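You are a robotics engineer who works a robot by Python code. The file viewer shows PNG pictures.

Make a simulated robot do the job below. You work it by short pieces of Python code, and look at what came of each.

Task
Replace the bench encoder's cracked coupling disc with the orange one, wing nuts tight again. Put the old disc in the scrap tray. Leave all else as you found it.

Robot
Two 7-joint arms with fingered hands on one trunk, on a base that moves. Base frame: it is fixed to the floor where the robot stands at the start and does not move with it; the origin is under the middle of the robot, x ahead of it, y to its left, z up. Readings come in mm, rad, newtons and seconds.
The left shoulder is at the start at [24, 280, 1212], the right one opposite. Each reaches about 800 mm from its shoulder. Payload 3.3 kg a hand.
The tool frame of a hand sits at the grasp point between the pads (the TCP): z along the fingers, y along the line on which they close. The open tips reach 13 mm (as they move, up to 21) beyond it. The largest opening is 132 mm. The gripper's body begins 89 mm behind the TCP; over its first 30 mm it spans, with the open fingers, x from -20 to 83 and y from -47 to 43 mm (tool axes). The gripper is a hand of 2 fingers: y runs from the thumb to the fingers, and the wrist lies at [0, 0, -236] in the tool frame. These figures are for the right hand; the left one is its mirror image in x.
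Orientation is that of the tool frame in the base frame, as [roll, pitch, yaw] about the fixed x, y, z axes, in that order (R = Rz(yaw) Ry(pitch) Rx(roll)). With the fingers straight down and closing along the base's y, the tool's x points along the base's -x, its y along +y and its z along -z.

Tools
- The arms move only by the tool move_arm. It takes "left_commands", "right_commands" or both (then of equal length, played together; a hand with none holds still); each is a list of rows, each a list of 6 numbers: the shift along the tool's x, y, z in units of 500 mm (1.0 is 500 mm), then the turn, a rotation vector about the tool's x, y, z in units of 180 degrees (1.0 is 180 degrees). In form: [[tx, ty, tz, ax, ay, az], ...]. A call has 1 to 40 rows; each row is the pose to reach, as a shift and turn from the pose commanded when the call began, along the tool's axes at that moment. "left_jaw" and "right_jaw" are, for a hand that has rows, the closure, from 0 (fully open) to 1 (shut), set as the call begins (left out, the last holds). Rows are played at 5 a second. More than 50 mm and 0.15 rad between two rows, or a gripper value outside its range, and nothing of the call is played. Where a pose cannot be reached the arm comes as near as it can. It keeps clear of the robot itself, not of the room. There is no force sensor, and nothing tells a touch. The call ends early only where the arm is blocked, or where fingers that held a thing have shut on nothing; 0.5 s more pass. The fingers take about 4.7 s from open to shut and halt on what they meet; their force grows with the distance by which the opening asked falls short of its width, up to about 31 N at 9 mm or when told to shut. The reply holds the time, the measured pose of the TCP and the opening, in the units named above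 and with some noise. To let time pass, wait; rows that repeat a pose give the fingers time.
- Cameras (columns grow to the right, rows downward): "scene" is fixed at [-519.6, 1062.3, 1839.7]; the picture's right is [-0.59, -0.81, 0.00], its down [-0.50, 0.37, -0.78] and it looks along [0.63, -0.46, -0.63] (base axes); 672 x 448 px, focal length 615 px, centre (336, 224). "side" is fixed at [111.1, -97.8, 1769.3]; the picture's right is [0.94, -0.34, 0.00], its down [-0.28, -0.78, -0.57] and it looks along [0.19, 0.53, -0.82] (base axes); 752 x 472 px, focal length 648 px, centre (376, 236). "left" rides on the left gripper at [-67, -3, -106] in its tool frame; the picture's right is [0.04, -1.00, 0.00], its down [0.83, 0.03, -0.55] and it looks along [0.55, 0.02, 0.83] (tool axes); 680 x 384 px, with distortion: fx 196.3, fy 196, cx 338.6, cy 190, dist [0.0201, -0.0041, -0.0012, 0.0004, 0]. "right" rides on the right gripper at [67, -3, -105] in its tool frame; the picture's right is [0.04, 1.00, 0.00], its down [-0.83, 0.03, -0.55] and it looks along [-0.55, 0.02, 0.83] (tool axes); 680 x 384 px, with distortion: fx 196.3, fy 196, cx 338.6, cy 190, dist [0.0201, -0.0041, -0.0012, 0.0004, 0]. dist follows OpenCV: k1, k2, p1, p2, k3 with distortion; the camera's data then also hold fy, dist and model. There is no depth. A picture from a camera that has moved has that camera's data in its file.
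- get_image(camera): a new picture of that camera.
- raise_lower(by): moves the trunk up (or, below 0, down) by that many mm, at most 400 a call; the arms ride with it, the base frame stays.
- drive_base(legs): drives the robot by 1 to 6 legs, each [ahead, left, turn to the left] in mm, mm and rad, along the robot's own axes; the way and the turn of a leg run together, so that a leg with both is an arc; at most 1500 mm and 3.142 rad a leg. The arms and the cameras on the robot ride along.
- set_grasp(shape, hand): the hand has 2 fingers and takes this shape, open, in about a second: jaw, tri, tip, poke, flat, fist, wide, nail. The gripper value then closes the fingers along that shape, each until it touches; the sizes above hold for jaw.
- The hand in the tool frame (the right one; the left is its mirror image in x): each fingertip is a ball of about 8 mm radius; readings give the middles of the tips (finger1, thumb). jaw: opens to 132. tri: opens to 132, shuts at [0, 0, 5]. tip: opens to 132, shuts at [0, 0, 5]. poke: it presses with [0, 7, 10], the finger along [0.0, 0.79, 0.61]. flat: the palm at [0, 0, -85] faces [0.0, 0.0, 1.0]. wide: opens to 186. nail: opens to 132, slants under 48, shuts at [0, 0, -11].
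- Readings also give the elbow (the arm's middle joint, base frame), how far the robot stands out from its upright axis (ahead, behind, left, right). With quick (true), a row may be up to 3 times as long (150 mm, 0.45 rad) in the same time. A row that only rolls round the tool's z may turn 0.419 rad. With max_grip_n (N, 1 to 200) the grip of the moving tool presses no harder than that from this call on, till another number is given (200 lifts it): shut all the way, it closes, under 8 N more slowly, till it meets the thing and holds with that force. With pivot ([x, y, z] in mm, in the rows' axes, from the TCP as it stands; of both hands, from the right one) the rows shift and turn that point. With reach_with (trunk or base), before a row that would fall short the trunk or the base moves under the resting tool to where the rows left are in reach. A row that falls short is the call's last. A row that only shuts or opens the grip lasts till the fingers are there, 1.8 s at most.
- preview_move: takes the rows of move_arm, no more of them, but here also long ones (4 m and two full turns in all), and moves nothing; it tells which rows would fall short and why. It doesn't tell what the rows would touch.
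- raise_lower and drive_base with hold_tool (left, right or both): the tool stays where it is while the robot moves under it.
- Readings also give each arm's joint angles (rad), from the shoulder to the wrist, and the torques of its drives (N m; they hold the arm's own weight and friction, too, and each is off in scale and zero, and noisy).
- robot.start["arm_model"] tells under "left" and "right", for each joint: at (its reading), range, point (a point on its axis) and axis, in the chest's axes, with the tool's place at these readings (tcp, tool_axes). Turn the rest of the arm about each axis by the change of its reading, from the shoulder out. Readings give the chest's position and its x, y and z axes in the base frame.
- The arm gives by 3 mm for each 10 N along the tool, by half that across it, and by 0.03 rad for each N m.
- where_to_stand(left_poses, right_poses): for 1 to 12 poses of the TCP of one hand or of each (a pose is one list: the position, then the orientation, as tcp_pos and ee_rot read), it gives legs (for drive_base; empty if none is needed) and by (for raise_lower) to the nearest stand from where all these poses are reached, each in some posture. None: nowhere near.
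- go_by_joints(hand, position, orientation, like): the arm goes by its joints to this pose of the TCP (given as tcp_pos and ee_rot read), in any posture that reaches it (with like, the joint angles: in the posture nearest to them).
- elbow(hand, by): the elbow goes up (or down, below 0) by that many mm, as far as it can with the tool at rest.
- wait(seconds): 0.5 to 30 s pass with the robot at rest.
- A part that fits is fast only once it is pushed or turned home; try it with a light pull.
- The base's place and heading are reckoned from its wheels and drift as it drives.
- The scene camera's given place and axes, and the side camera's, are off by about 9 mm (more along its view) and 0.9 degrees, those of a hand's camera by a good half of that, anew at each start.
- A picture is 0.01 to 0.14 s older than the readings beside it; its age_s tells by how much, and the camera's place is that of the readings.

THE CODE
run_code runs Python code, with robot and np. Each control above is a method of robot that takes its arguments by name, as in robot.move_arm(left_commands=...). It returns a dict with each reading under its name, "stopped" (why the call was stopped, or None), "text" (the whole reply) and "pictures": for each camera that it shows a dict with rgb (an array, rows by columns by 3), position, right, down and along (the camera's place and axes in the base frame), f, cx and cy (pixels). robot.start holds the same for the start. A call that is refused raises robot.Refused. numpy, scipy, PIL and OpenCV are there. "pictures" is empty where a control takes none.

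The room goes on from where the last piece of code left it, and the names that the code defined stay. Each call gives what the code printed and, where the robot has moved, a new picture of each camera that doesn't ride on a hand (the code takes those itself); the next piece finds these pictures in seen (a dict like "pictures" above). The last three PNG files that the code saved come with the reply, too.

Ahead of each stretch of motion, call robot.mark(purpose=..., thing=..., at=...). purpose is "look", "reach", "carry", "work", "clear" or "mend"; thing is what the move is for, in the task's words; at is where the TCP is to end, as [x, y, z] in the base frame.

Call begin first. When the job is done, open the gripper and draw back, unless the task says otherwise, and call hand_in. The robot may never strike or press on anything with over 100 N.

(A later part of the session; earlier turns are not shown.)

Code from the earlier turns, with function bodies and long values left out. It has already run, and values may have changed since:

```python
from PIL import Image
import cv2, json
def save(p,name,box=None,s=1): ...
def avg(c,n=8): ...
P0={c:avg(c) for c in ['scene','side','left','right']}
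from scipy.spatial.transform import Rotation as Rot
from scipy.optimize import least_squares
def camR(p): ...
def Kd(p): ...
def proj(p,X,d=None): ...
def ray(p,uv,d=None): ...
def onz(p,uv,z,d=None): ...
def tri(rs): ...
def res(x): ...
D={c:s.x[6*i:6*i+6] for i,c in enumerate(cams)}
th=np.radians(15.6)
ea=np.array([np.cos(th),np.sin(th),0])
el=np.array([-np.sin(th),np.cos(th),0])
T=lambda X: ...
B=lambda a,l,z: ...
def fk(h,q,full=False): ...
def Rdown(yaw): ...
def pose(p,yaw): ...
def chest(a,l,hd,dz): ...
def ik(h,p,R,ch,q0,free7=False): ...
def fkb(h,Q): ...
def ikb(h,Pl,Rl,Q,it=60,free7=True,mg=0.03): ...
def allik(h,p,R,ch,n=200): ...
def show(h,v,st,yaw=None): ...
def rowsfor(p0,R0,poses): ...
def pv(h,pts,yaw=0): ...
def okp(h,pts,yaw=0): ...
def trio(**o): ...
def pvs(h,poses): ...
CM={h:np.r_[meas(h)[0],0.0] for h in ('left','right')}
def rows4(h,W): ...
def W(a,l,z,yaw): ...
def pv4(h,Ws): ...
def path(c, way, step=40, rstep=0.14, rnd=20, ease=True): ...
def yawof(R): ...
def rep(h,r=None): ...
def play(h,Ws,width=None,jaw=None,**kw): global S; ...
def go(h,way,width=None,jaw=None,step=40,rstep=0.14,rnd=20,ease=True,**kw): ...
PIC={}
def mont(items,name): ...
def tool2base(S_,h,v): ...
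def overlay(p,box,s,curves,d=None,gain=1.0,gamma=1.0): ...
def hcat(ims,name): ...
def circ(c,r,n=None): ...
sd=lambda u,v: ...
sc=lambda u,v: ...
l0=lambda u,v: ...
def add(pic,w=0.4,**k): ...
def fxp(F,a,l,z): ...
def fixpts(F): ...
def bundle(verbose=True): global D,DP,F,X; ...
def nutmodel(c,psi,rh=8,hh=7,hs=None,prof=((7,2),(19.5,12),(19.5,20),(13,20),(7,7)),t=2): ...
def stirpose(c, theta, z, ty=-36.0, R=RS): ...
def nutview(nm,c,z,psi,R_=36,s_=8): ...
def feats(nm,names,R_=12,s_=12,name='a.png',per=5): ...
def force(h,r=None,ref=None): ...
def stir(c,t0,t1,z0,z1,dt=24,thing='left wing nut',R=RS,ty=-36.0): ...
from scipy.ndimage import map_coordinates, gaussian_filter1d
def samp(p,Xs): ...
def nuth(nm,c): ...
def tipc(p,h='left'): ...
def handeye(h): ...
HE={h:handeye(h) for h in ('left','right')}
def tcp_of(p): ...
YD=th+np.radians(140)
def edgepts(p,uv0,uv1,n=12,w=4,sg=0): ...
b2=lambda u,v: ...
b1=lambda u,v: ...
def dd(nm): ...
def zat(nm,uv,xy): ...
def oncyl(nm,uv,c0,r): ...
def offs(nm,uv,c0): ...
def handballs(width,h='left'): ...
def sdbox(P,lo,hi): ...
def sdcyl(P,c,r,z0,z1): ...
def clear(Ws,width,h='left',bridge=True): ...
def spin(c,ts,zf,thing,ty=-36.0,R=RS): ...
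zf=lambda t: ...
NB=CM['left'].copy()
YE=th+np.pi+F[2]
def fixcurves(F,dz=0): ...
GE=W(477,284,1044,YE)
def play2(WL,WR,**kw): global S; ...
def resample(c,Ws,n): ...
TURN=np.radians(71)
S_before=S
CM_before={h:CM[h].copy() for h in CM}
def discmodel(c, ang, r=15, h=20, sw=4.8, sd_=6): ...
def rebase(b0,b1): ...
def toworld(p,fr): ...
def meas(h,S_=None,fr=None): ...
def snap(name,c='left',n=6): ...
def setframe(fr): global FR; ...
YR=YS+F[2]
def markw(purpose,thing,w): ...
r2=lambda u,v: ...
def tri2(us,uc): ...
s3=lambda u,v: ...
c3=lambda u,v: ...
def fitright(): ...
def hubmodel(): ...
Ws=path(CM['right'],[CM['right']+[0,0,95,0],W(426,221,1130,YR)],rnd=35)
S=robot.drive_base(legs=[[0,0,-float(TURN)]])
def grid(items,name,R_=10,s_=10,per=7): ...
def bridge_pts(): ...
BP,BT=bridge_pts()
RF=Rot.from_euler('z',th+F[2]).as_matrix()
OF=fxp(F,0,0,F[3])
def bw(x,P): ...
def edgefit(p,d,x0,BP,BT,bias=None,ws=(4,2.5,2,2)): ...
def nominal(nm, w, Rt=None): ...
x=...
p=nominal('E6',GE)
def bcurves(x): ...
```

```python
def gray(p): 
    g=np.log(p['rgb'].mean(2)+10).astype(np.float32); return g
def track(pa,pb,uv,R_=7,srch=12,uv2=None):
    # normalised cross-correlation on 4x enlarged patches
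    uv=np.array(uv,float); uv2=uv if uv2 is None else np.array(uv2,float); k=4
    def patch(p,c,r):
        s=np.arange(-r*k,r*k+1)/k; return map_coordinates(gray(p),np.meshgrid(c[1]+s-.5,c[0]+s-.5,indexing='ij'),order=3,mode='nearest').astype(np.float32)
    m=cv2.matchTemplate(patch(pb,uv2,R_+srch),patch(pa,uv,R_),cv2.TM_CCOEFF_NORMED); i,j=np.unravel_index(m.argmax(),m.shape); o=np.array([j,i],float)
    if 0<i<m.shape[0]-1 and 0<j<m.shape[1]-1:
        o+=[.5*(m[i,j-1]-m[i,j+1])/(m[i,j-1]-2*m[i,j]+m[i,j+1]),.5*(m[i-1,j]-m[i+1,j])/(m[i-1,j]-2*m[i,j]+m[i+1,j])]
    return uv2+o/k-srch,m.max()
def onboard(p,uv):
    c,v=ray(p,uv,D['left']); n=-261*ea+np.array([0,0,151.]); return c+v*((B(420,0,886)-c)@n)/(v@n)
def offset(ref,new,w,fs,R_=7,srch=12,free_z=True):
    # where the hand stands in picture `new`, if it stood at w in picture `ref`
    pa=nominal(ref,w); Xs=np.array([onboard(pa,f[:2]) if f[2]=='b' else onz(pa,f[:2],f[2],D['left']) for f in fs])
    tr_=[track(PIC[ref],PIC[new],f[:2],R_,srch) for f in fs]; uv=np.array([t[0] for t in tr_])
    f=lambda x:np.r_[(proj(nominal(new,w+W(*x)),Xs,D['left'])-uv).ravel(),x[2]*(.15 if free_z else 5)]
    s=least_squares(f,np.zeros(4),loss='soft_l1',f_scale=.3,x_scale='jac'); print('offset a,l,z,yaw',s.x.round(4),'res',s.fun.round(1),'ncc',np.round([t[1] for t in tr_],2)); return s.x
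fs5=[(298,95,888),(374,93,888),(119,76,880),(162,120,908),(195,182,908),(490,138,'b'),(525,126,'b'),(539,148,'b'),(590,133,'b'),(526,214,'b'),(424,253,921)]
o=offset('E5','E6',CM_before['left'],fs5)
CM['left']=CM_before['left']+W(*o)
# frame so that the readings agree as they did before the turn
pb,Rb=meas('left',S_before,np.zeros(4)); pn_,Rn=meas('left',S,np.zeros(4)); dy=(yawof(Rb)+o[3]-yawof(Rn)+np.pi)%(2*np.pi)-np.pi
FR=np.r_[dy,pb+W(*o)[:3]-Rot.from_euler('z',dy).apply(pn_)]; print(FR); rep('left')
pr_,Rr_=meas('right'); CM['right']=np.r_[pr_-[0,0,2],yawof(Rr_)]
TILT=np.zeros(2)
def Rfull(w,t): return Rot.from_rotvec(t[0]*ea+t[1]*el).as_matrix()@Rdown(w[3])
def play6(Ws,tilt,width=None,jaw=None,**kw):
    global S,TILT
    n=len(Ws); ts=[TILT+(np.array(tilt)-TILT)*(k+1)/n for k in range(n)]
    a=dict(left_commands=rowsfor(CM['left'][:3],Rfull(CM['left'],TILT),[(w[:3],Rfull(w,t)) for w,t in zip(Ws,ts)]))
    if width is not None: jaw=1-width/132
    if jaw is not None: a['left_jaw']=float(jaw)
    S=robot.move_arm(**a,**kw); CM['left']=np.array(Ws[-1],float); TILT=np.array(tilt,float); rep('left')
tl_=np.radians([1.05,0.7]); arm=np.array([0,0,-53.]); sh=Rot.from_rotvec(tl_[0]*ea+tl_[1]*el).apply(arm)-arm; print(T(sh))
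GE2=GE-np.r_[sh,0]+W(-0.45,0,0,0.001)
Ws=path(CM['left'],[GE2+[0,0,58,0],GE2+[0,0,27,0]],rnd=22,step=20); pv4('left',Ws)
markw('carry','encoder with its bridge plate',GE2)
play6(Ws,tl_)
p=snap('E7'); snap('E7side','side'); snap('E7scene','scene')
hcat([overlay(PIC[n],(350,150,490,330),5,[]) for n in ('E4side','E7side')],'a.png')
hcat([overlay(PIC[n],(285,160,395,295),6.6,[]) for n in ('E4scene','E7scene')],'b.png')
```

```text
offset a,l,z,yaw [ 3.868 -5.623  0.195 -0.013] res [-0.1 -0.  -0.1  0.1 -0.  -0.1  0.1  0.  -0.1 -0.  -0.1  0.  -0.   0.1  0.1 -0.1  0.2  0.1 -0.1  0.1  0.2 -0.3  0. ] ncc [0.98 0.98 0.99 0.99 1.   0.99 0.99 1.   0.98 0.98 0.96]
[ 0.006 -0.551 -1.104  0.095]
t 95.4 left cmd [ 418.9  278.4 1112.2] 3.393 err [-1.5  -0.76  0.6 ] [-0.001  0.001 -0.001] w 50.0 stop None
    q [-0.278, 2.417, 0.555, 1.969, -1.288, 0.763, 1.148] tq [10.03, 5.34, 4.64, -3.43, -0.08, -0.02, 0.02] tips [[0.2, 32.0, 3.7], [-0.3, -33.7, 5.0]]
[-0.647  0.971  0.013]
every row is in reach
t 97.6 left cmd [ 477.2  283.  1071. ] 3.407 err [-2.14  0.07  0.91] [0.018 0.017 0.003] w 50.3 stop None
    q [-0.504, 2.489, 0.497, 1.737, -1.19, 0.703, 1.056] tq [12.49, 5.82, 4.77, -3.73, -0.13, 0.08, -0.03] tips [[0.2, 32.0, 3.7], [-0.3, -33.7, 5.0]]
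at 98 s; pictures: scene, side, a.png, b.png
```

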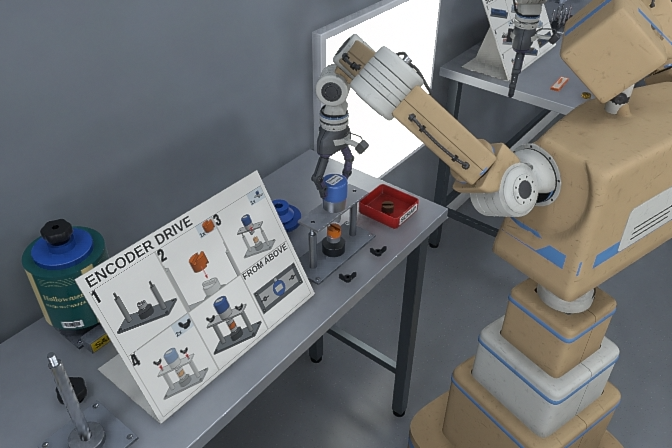

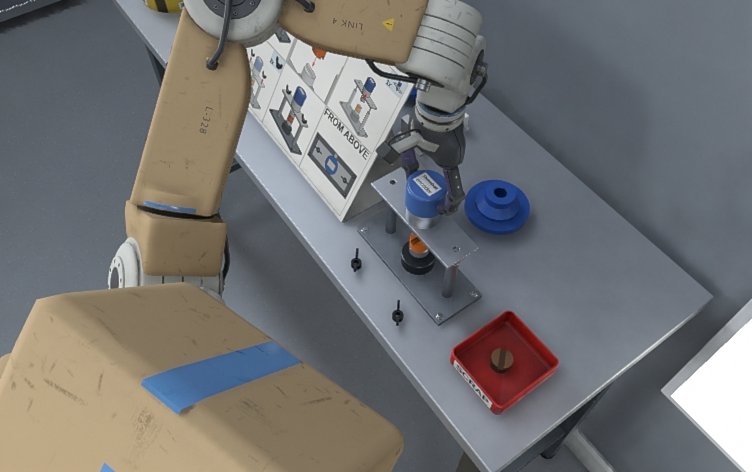

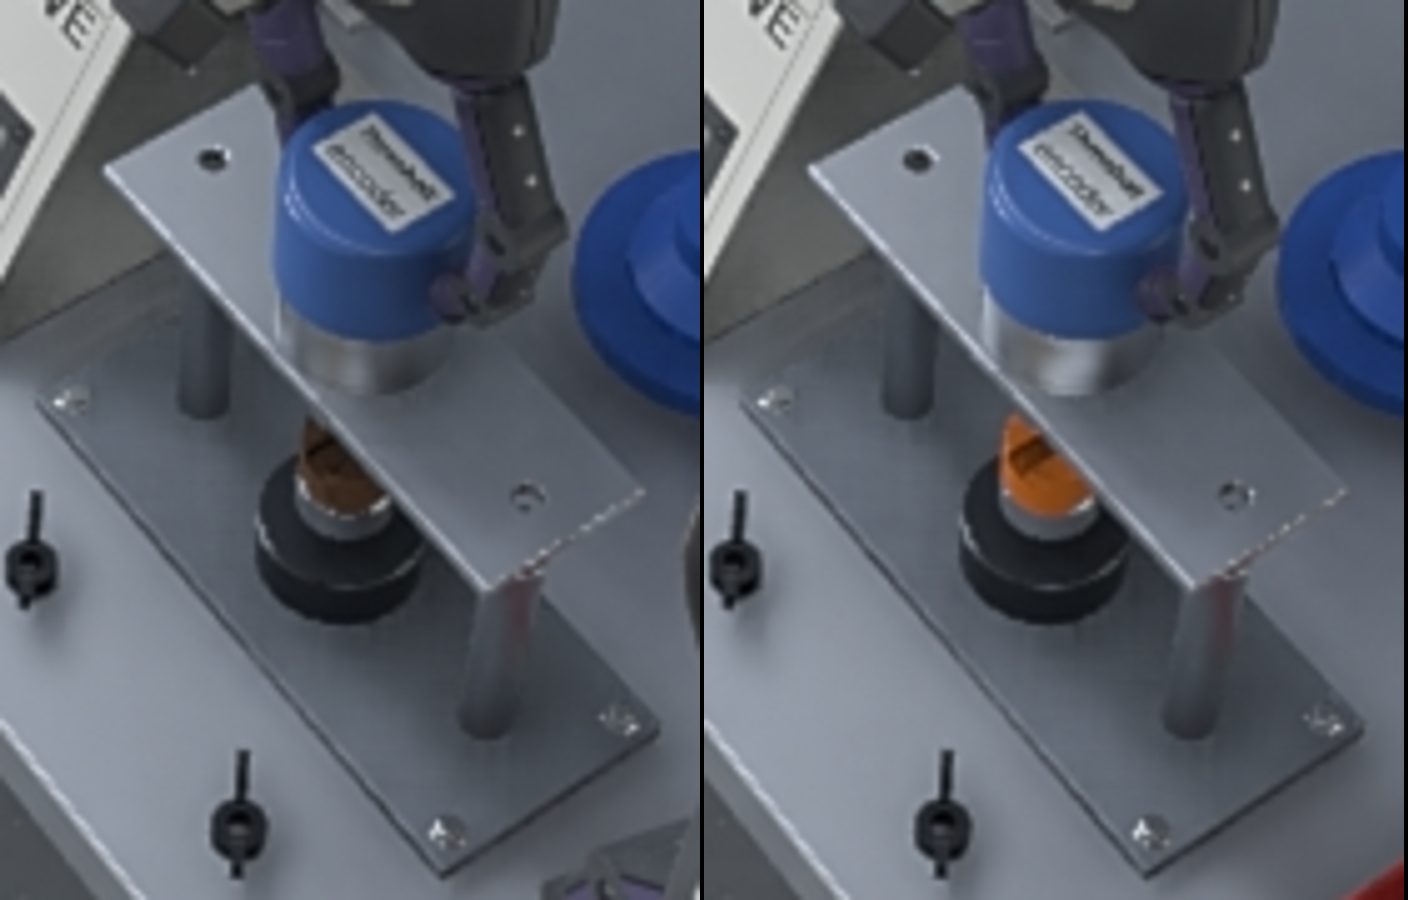

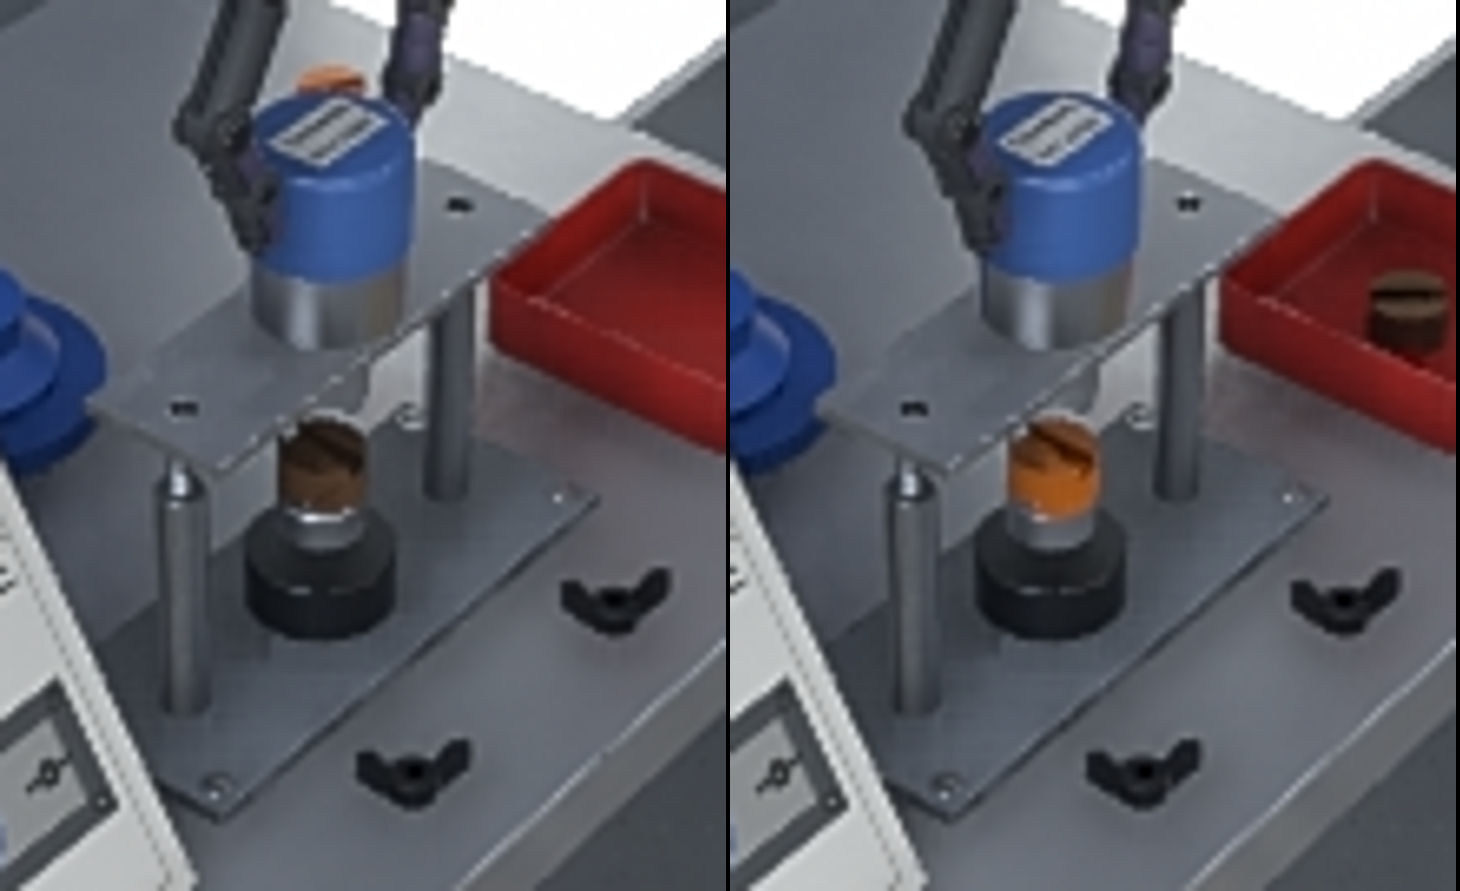

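```python
play6([GE2+[0,0,z,0] for z in (22,18.5,15,10)],tl_)
p=snap('E8'); snap('E8side','side'); snap('E8scene','scene')
x,r_=edgefit(nominal('E8',GE),D['left'],np.zeros(6),BP,BT); print(x[:3].round(2),np.degrees(x[3:]).round(2))
hcat([overlay(p,(210,70,470,240),5.5,[])],'a.png')
```

```text
t 98.9 left cmd [ 477.2  283.  1054. ] 3.407 err [-2.56 -1.06  9.81] [0.019 0.008 0.005] w 50.6 stop None
    q [-0.527, 2.482, 0.501, 1.749, -1.171, 0.674, 1.075] tq [3.95, 3.64, 1.74, -0.46, 0.68, 0.56, -0.02] tips [[-0.4, 31.9, 4.1], [-0.1, -34.6, 3.8]]
[-0.15 -0.62  2.56] [ 0.78 -0.1   0.4 ]
at 99 s; pictures: scene, side, a.png
```

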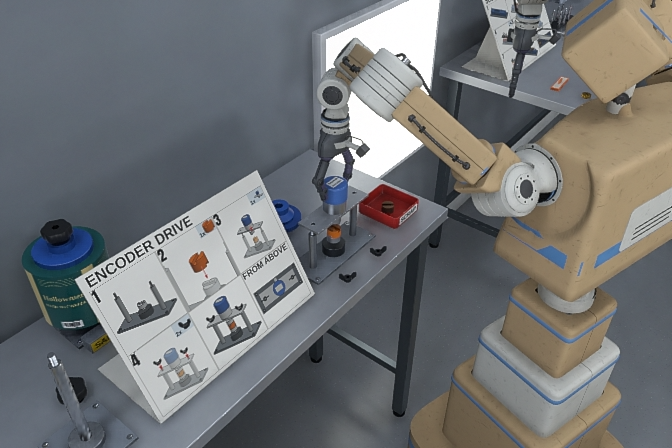

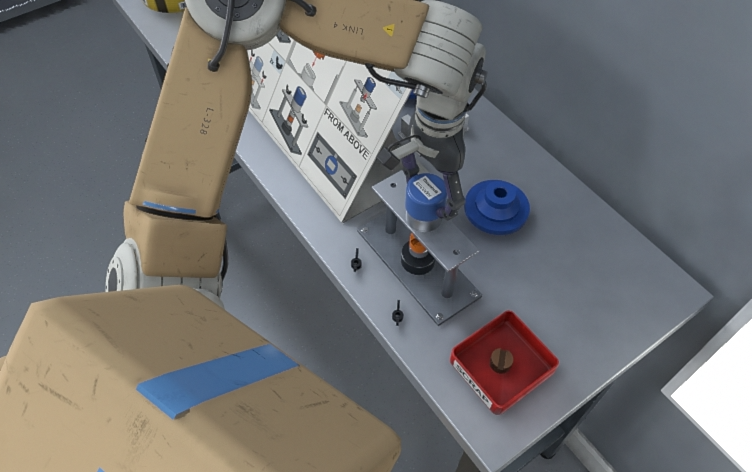

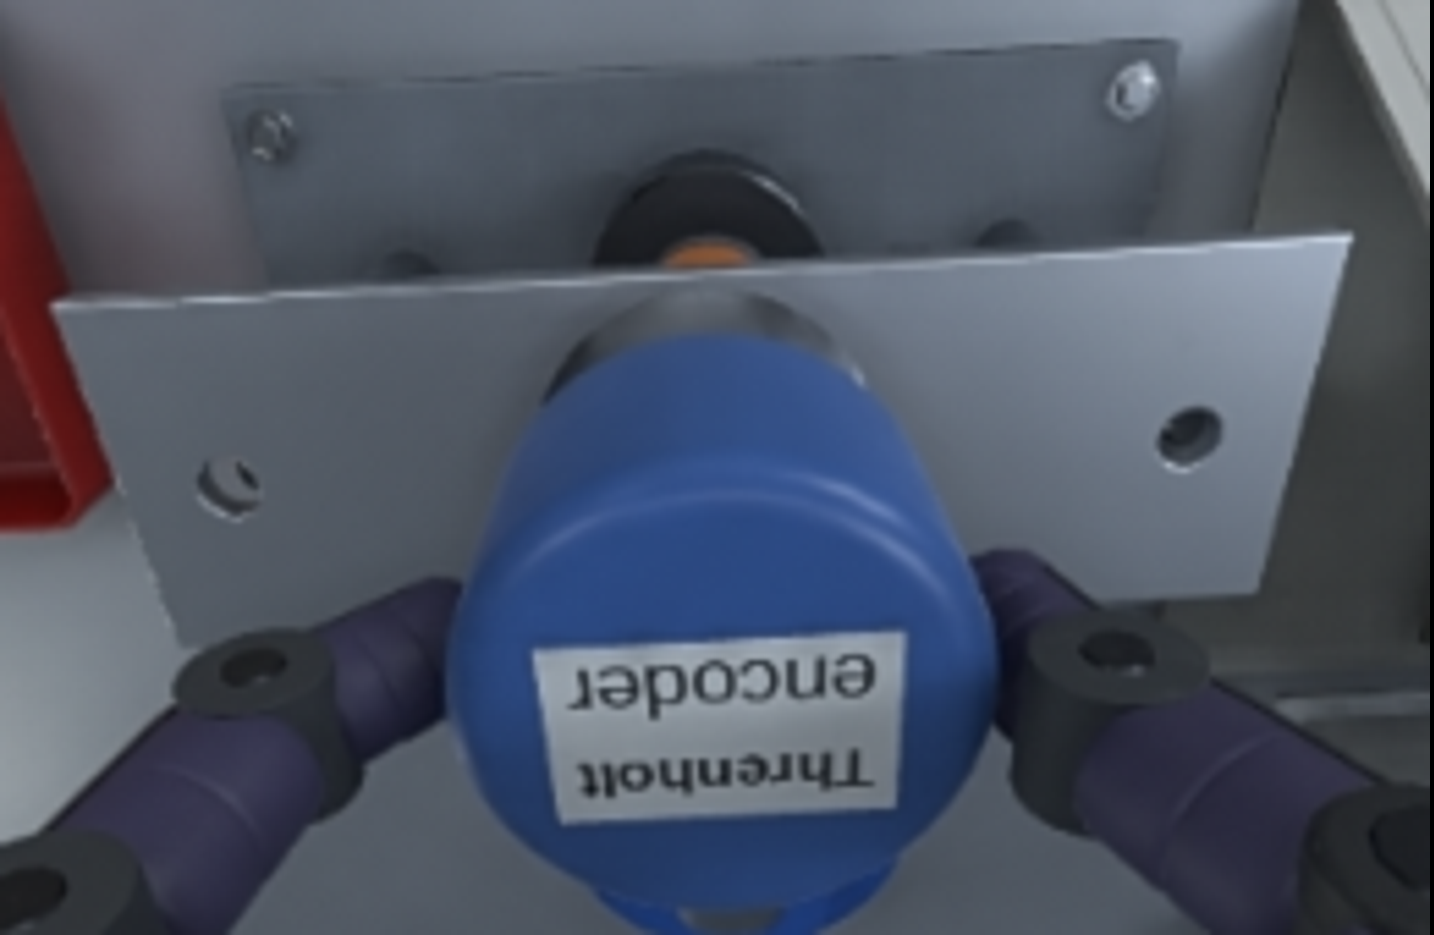

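```python
p=nominal('E8',GE); t=np.linspace(0,2*np.pi,30); ims=[]
for sg in (-1,1):
    u,v=proj(p,bw(x,np.array([[0,sg*F[6],0]])),D['left'])[0].round().astype(int)
    cs=[bw(x,np.c_[r*np.cos(t),sg*F[6]+r*np.sin(t),z+0*t]) for r,z in ((4.8,0),(4.8,-6),(3.2,-6))]
    ims.append(np.concatenate([overlay(p,(u-12,v-12,u+12,v+12),20,c,D['left'],gamma=.6) for c in ([],cs)],0))
hcat(ims,'a.png')
hcat([overlay(PIC[n],(365,165,485,280),4.2,[]) for n in ('E3side','E7side','E8side')],'b.png')
# bridge pose from the two fixed cameras
def fixedpose(tag,dz,ref='E3'):
    pts={'side':[(0,0,69.5),(-F[5],F[4],0),(-F[5],-F[4],0),(F[5],-F[4],0)],'scene':[(0,0,69.5),(-F[5],F[4],0)]}
    for c in pts:
        for q in pts[c]:
            a=proj(P0[c],bw(np.zeros(6),np.array([q])),D[c])[0]; b=proj(P0[c],bw(np.r_[0,0,dz,0,0,0],np.array([q])),D[c])[0]
            uv,m=track(PIC[ref+c],PIC[tag+c],a,R_=9 if q[2] else 4,srch=3,uv2=b); z=F[3]+q[2]+dz
            print(tag,c,np.round(q),(uv-b).round(2),round(m,2),T(onz(P0[c],uv,z,D[c])-onz(P0[c],b,z,D[c])).round(2))
fixedpose('E4',27); fixedpose('E7',27); fixedpose('E8',20)
```

```text
E4 side [ 0.  0. 70.] [-0.48  0.79] 0.93 [-1.41 -0.72  0.  ]
E4 side [-28.  91.   0.] [-0.55  0.46] 0.99 [-1.21 -0.24  0.  ]
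E4 side [-28. -91.   0.] [-0.48  1.31] 0.97 [-1.91 -1.27  0.  ]
E4 side [ 28. -91.   0.] [-0.65  1.12] 0.79 [-2.   -0.91  0.  ]
E4 scene [ 0.  0. 70.] [0.65 0.17] 0.91 [-1.51 -0.36  0.  ]
E4 scene [-28.  91.   0.] [-3. -3.] 0.46 [11.59 -3.94  0.  ]
E7 side [ 0.  0. 70.] [0.26 0.43] 0.94 [-0.18 -0.81  0.  ]
E7 side [-28.  91.   0.] [-0.38  0.49] 0.99 [-1.03 -0.45  0.  ]
E7 side [-28. -91.   0.] [-0.03  0.75] 0.98 [-0.81 -0.92  0.  ]
E7 side [ 28. -91.   0.] [-1.09  1.07] 0.74 [-2.45 -0.48  0.  ]
E7 scene [ 0.  0. 70.] [0.13 0.13] 0.9 [-0.53  0.21  0.  ]
E7 scene [-28.  91.   0.] [-3. -3.] 0.5 [11.59 -3.94  0.  ]
E8 side [ 0.  0. 70.] [0.66 1.01] 0.97 [-0.37 -1.95  0.  ]
E8 side [-28.  91.   0.] [0.64 0.79] 0.99 [-0.11 -1.82  0.  ]
E8 side [-28. -91.   0.] [0.93 0.98] 0.97 [ 0.02 -2.    0.  ]
E8 side [ 28. -91.   0.] [-0.16  1.54] 0.78 [-1.91 -1.85  0.  ]
E8 scene [ 0.  0. 70.] [ 0.69 -0.34] 0.89 [-0.37 -1.98  0.  ]
E8 scene [-28.  91.   0.] [-1.1  -2.38] 0.39 [ 7.03 -4.8   0.  ]
at 99 s; pictures: a.png, b.png
```

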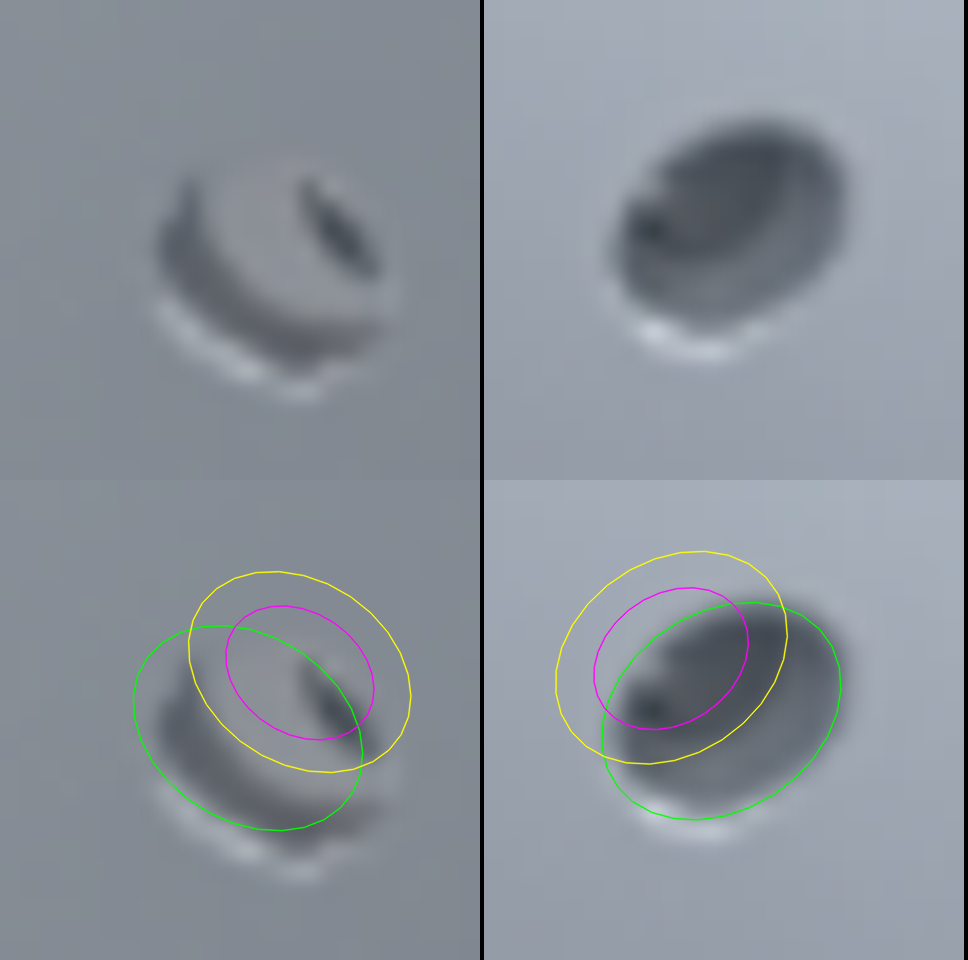

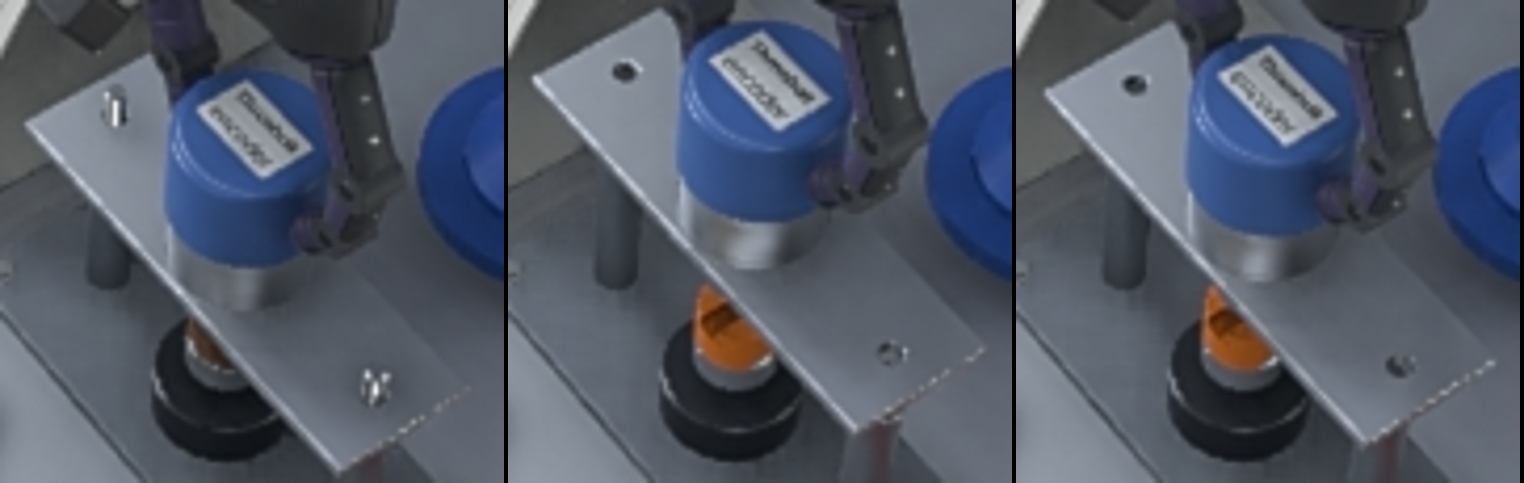

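```python
markw('mend','encoder with its bridge plate',GE2+[0,0,20,0])
tl_=np.radians([0.3,0.6])
play6([GE2+W(0.2,0.3,16,0),GE2+W(0.7,1.6,19.5,-0.002)],tl_)
p=snap('E9'); snap('E9side','side'); snap('E9scene','scene')
x,r_=edgefit(nominal('E9',GE),D['left'],np.zeros(6),BP,BT); print(x[:3].round(2),np.degrees(x[3:]).round(2))
fixedpose('E3',0,'0'); fixedpose('E9',20.5)
def holes(nm,x):
    p=nominal(nm,GE); ims=[]
    for sg in (-1,1):
        u,v=proj(p,bw(x,np.array([[0,sg*F[6],0]])),D['left'])[0].round().astype(int); ims.append(overlay(p,(u-14,v-14,u+14,v+14),16,[],gamma=.6))
    return ims
hcat(holes('E9',x)+[overlay(PIC['E9side'],(365,165,485,280),4.2,[])],'a.png')
```

```text
t 99.8 left cmd [ 477.9  284.6 1063.5] 3.405 err [-2.24 -1.59  0.71] [0.005 0.013 0.005] w 51.0 stop None
    q [-0.517, 2.471, 0.494, 1.742, -1.171, 0.686, 1.061] tq [11.9, 5.14, 4.82, -3.19, 0.04, -0.01, 0.05] tips [[-0.4, 32.0, 3.5], [0.6, -34.0, 4.3]]
[-0.23  1.16  1.56] [-0.31 -0.16 -0.02]
E3 side [ 0.  0. 70.] [0.09 0.69] 0.9 [-0.67 -1.05  0.  ]
E3 side [-28.  91.   0.] [-3.   0.5] 0.78 [-4.36  1.89  0.  ]
E3 side [-28. -91.   0.] [0.18 0.53] 0.98 [-0.35 -0.83  0.  ]
E3 side [ 28. -91.   0.] [-0.1   0.85] 0.74 [-1.08 -1.03  0.  ]
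E3 scene [ 0.  0. 70.] [ 1.04 -0.26] 0.47 [-1.19 -2.2   0.  ]
E3 scene [-28.  91.   0.] [ 0.   -0.15] 0.86 [ 0.31 -0.38  0.  ]
E9 side [ 0.  0. 70.] [0.91 0.23] 0.98 [ 0.78 -1.05  0.  ]
E9 side [-28.  91.   0.] [0.72 0.18] 0.99 [ 0.68 -0.93  0.  ]
E9 side [-28. -91.   0.] [0.8  0.15] 0.97 [ 0.75 -0.85  0.  ]
E9 side [ 28. -91.   0.] [ 0.84 -0.19] 0.78 [ 1.19 -0.46 -0.  ]
E9 scene [ 0.  0. 70.] [-0.26 -0.05] 0.89 [0.57 0.22 0.  ]
E9 scene [-28.  91.   0.] [3. 3.] 0.36 [-11.45   3.87   0.  ]
at 100 s; pictures: scene, side, a.png
```

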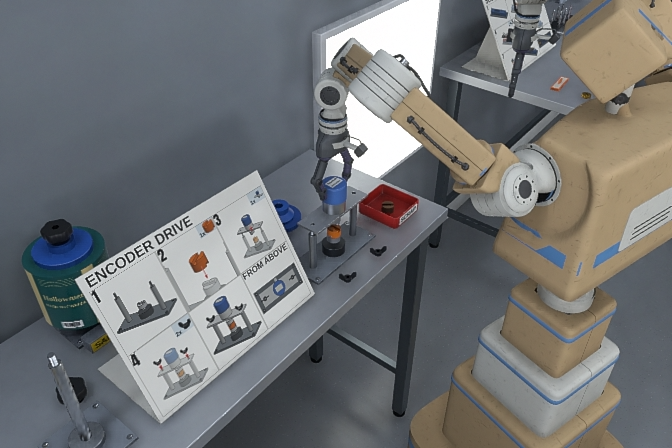

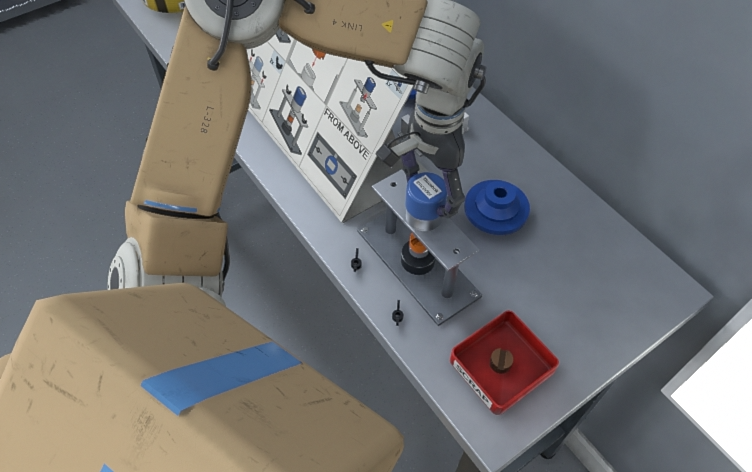

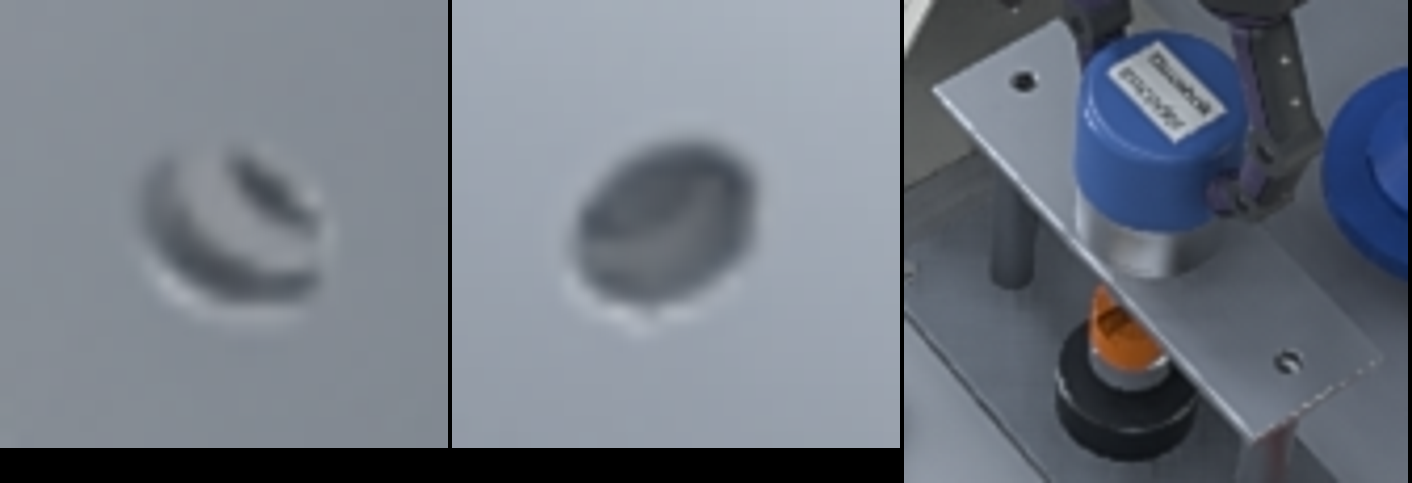

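```python
c=CM['left']+W(-0.5,1.6,0,0)
play6([c+[0,0,.3,0],c+[0,0,-1,0],c+[0,0,-3.5,0]],tl_)
p=snap('E10'); snap('E10side','side'); snap('E10scene','scene')
x,r_=edgefit(nominal('E10',GE),D['left'],np.zeros(6),BP,BT); print(x[:3].round(2),np.degrees(x[3:]).round(2))
def labelpos(tag,dz,ref='E3'):
    rs=[]; q=np.array([[0,0,69.5]])
    for c in ('side','scene'):
        a=proj(P0[c],bw(np.zeros(6),q),D[c])[0]; b=proj(P0[c],bw(np.r_[0,0,dz,0,0,0],q),D[c])[0]
        rs.append(ray(P0[c],track(PIC[ref+c],PIC[tag+c],a,R_=9,srch=4,uv2=b)[0],D[c]))
    print(tag,'against',ref,T(tri(rs)-bw(np.zeros(6),q)[0]).round(2))
labelpos('E8',20); labelpos('E9',20); labelpos('E10',17)
hcat(holes('E10',x)+[overlay(PIC['E10side'],(365,165,485,280),4.2,[])],'a.png')
```

```text
t 100.6 left cmd [ 477.4  286.2 1060. ] 3.405 err [-0.96 -1.12  0.41] [0.005 0.013 0.005] w 51.0 stop None
    q [-0.52, 2.463, 0.492, 1.752, -1.166, 0.675, 1.065] tq [12.18, 5.15, 4.95, -3.17, 0.02, -0.05, 0.06] tips [[-0.4, 32.0, 3.5], [0.6, -34.0, 4.3]]
[0.01 1.16 1.54] [-0.29 -0.44 -0.04]
E8 against E3 [-0.38 -1.96 20.02]
E9 against E3 [ 1.16 -0.62 19.82]
E10 against E3 [ 0.72  1.39 16.25]
at 101 s; pictures: scene, side, a.png
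```

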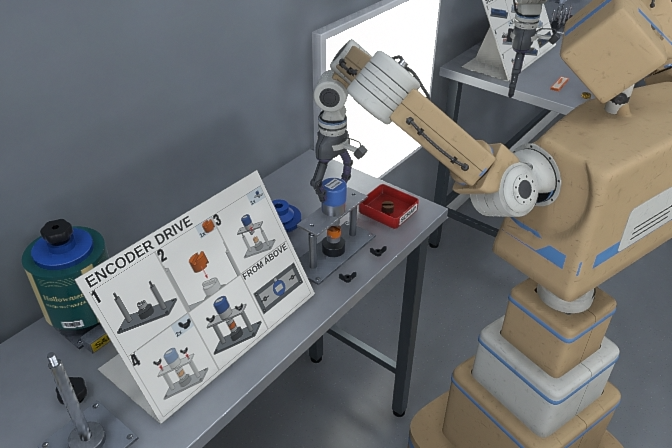

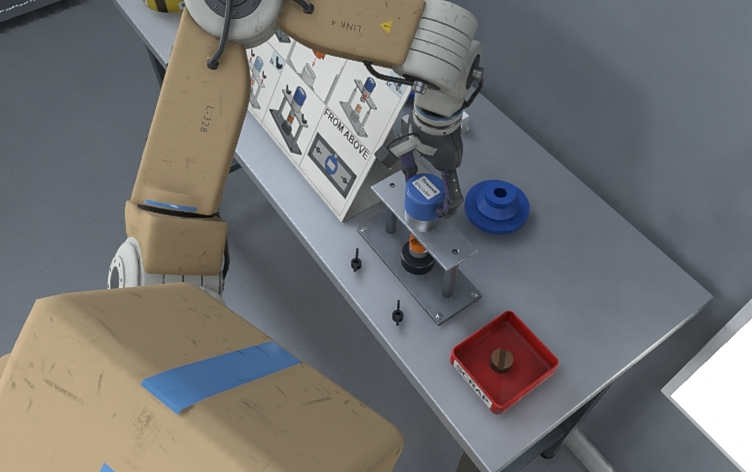

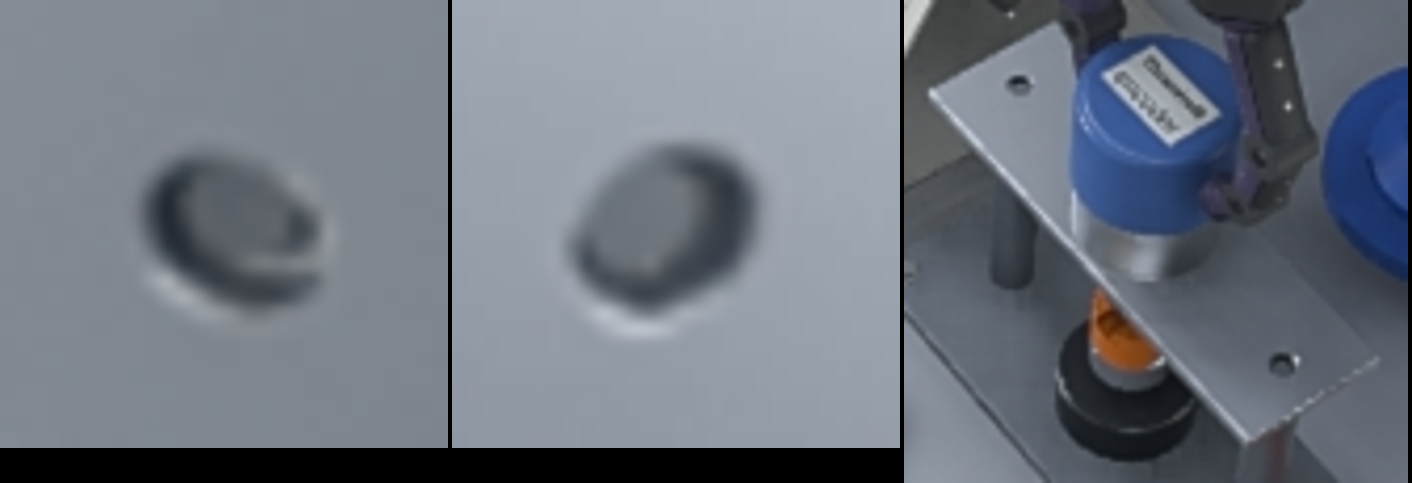

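```python
c=CM['left']+W(0,-0.3,0,0); c[2]=GE[2]
markw('carry','encoder with its bridge plate',c)
play6([c+[0,0,z,0] for z in (11,7,4.5,2.5)],np.radians([0.35,0.75]))
snap('E11side','side'); snap('E11scene','scene'); labelpos('E11',3)
if meas('left')[0][2]-CM['left'][2]<1.9 and S['left_joint torques'][0]>10.8:
    play6([c+[0,0,z,0] for z in (0,-1.5)],TILT)
    snap('E12side','side'); snap('E12scene','scene'); labelpos('E12',0)
p=snap('E12'); snap('E12side','side'); snap('E12scene','scene')
hcat([overlay(PIC[n],(200,60,480,290),2.6,[]) for n in ('E3','E12')],'a.png')
hcat([overlay(PIC[n],(285,160,395,295),6.6,[]) for n in ('E3scene','E12scene')],'b.png')
```

```text
t 101.8 left cmd [ 477.4  285.9 1046.5] 3.405 err [-1.67 -0.73 -1.1 ] [0.004 0.013 0.005] w 51.0 stop None
    q [-0.545, 2.443, 0.49, 1.773, -1.143, 0.637, 1.084] tq [11.95, 5.36, 4.75, -3.55, -0.05, -0.02, -0.02] tips [[-0.4, 32.0, 3.5], [0.6, -34.0, 4.3]]
E11 against E3 [0.06 1.48 2.88]
t 102.4 left cmd [ 477.4  285.9 1042.5] 3.405 err [-1.67 -0.    1.3 ] [0.006 0.013 0.005] w 51.0 stop None
    q [-0.548, 2.44, 0.492, 1.778, -1.14, 0.63, 1.089] tq [10.57, 4.96, 4.5, -2.66, 0.01, 0.05, 0.05] tips [[-0.4, 32.0, 3.5], [0.6, -34.0, 4.3]]
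E12 against E3 [ 0.56  1.58 -0.05]
at 102 s; pictures: scene, side, a.png, b.png
```

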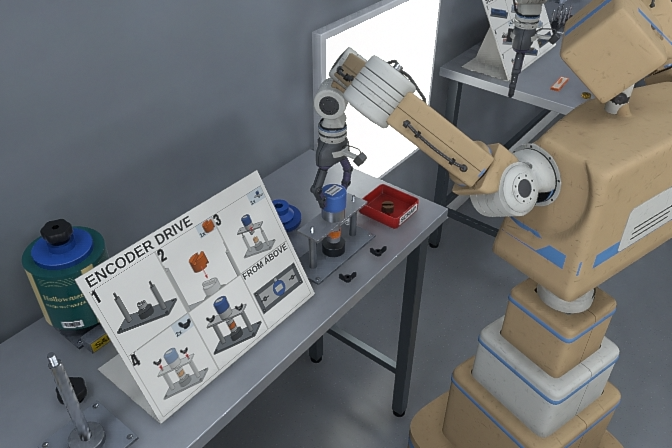

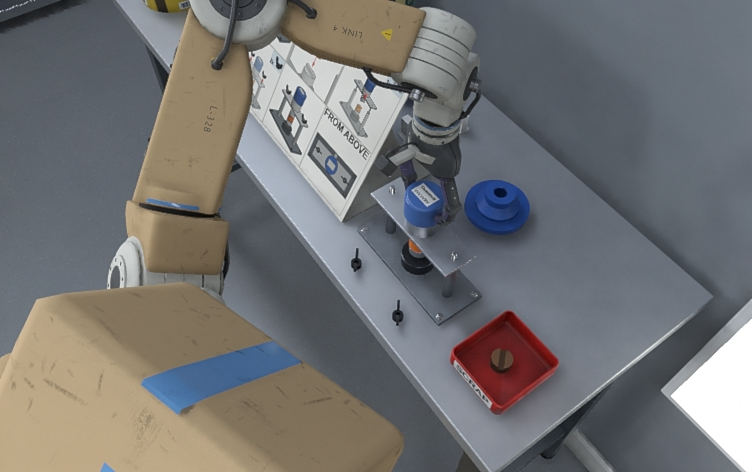

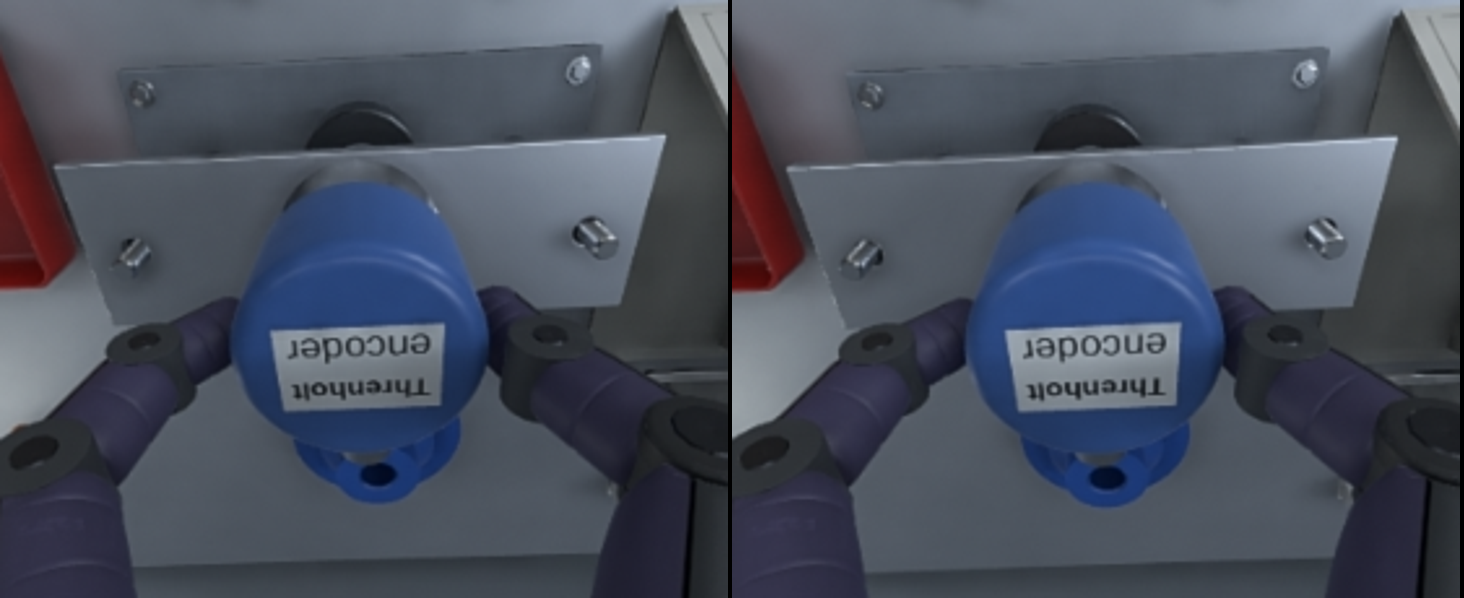

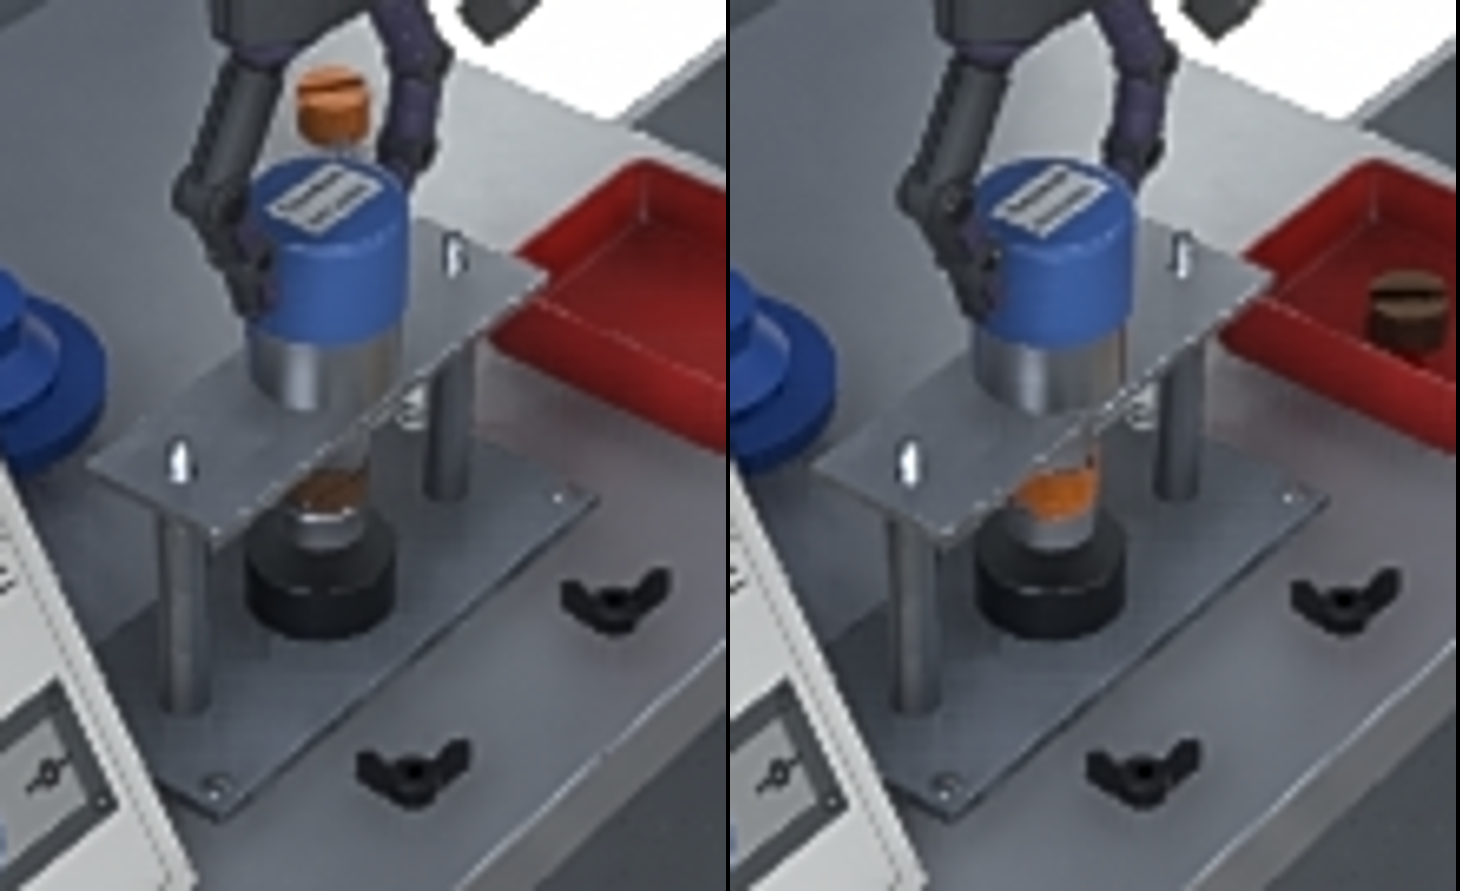

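```python
markw('clear','encoder with its bridge plate',W(468,284,1090,YE))
play6([CM['left']],TILT,width=72)
play6(path(CM['left'],[W(477,285,1086,YE)],step=28),[0,0])
Ws=path(CM['left'],[W(470,283,1094,YE),W(408,258,1090,YE-0.25),W(388,226,985,YD+0.1),NB+[0,0,26,0]],rnd=[5,35,40],step=38)+[NB+[0,0,12,0],NB]
clear(Ws,66); pv4('left',Ws)
markw('reach','right wing nut',NB)
play('left',Ws,width=56)
p=snap('B9')
hcat([overlay(PIC[n],(270,130,410,230),5,[],gamma=.6) for n in ('B8','B9')],'a.png')
hcat([overlay(PIC[n],(480,200,660,370),4,[],gamma=.7) for n in ('B8','B9')],'b.png')
```

```text
t 103.5 left cmd [ 477.4  285.9 1042.5] 3.405 err [-1.96 -1.06  0.6 ] [0.005 0.014 0.007] w 71.5 stop None
    q [-0.552, 2.44, 0.492, 1.78, -1.136, 0.627, 1.091] tq [10.59, 5.26, 4.11, -2.97, 0.0, 0.06, -0.01] tips [[-0.2, 44.7, 4.8], [0.2, -45.2, 4.7]]
t 104.5 left cmd [ 477.  285. 1086.] 3.406 err [-2.44 -1.04  1.5 ] [0.002 0.002 0.007] w 72.3 stop None
    q [-0.463, 2.491, 0.483, 1.726, -1.199, 0.733, 1.033] tq [9.95, 5.58, 3.84, -3.28, -0.07, 0.1, -0.03] tips [[-0.2, 44.7, 4.8], [0.2, -45.2, 4.7]]
{'board': 108.9, 'posts': 47.1, 'studs': 47.9, 'cone': 154.7, 'tray': 52.4, 'enc': 13.6, 'bridge': 9.6, 'gland': 51.0}
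every row is in reach
t 107.0 left cmd [392. 225. 898.] 2.716 err [-2.53 -0.93  0.1 ] [-0.002  0.005 -0.002] w 55.7 stop None
    q [-0.92, 2.407, 0.611, 2.218, -0.908, 0.086, 0.874] tq [11.14, 2.54, 3.99, -0.55, 0.0, -0.08, 0.06] tips [[-0.2, 35.8, 5.3], [0.5, -37.0, 4.5]]
at 107 s; pictures: scene, side, a.png, b.png
```

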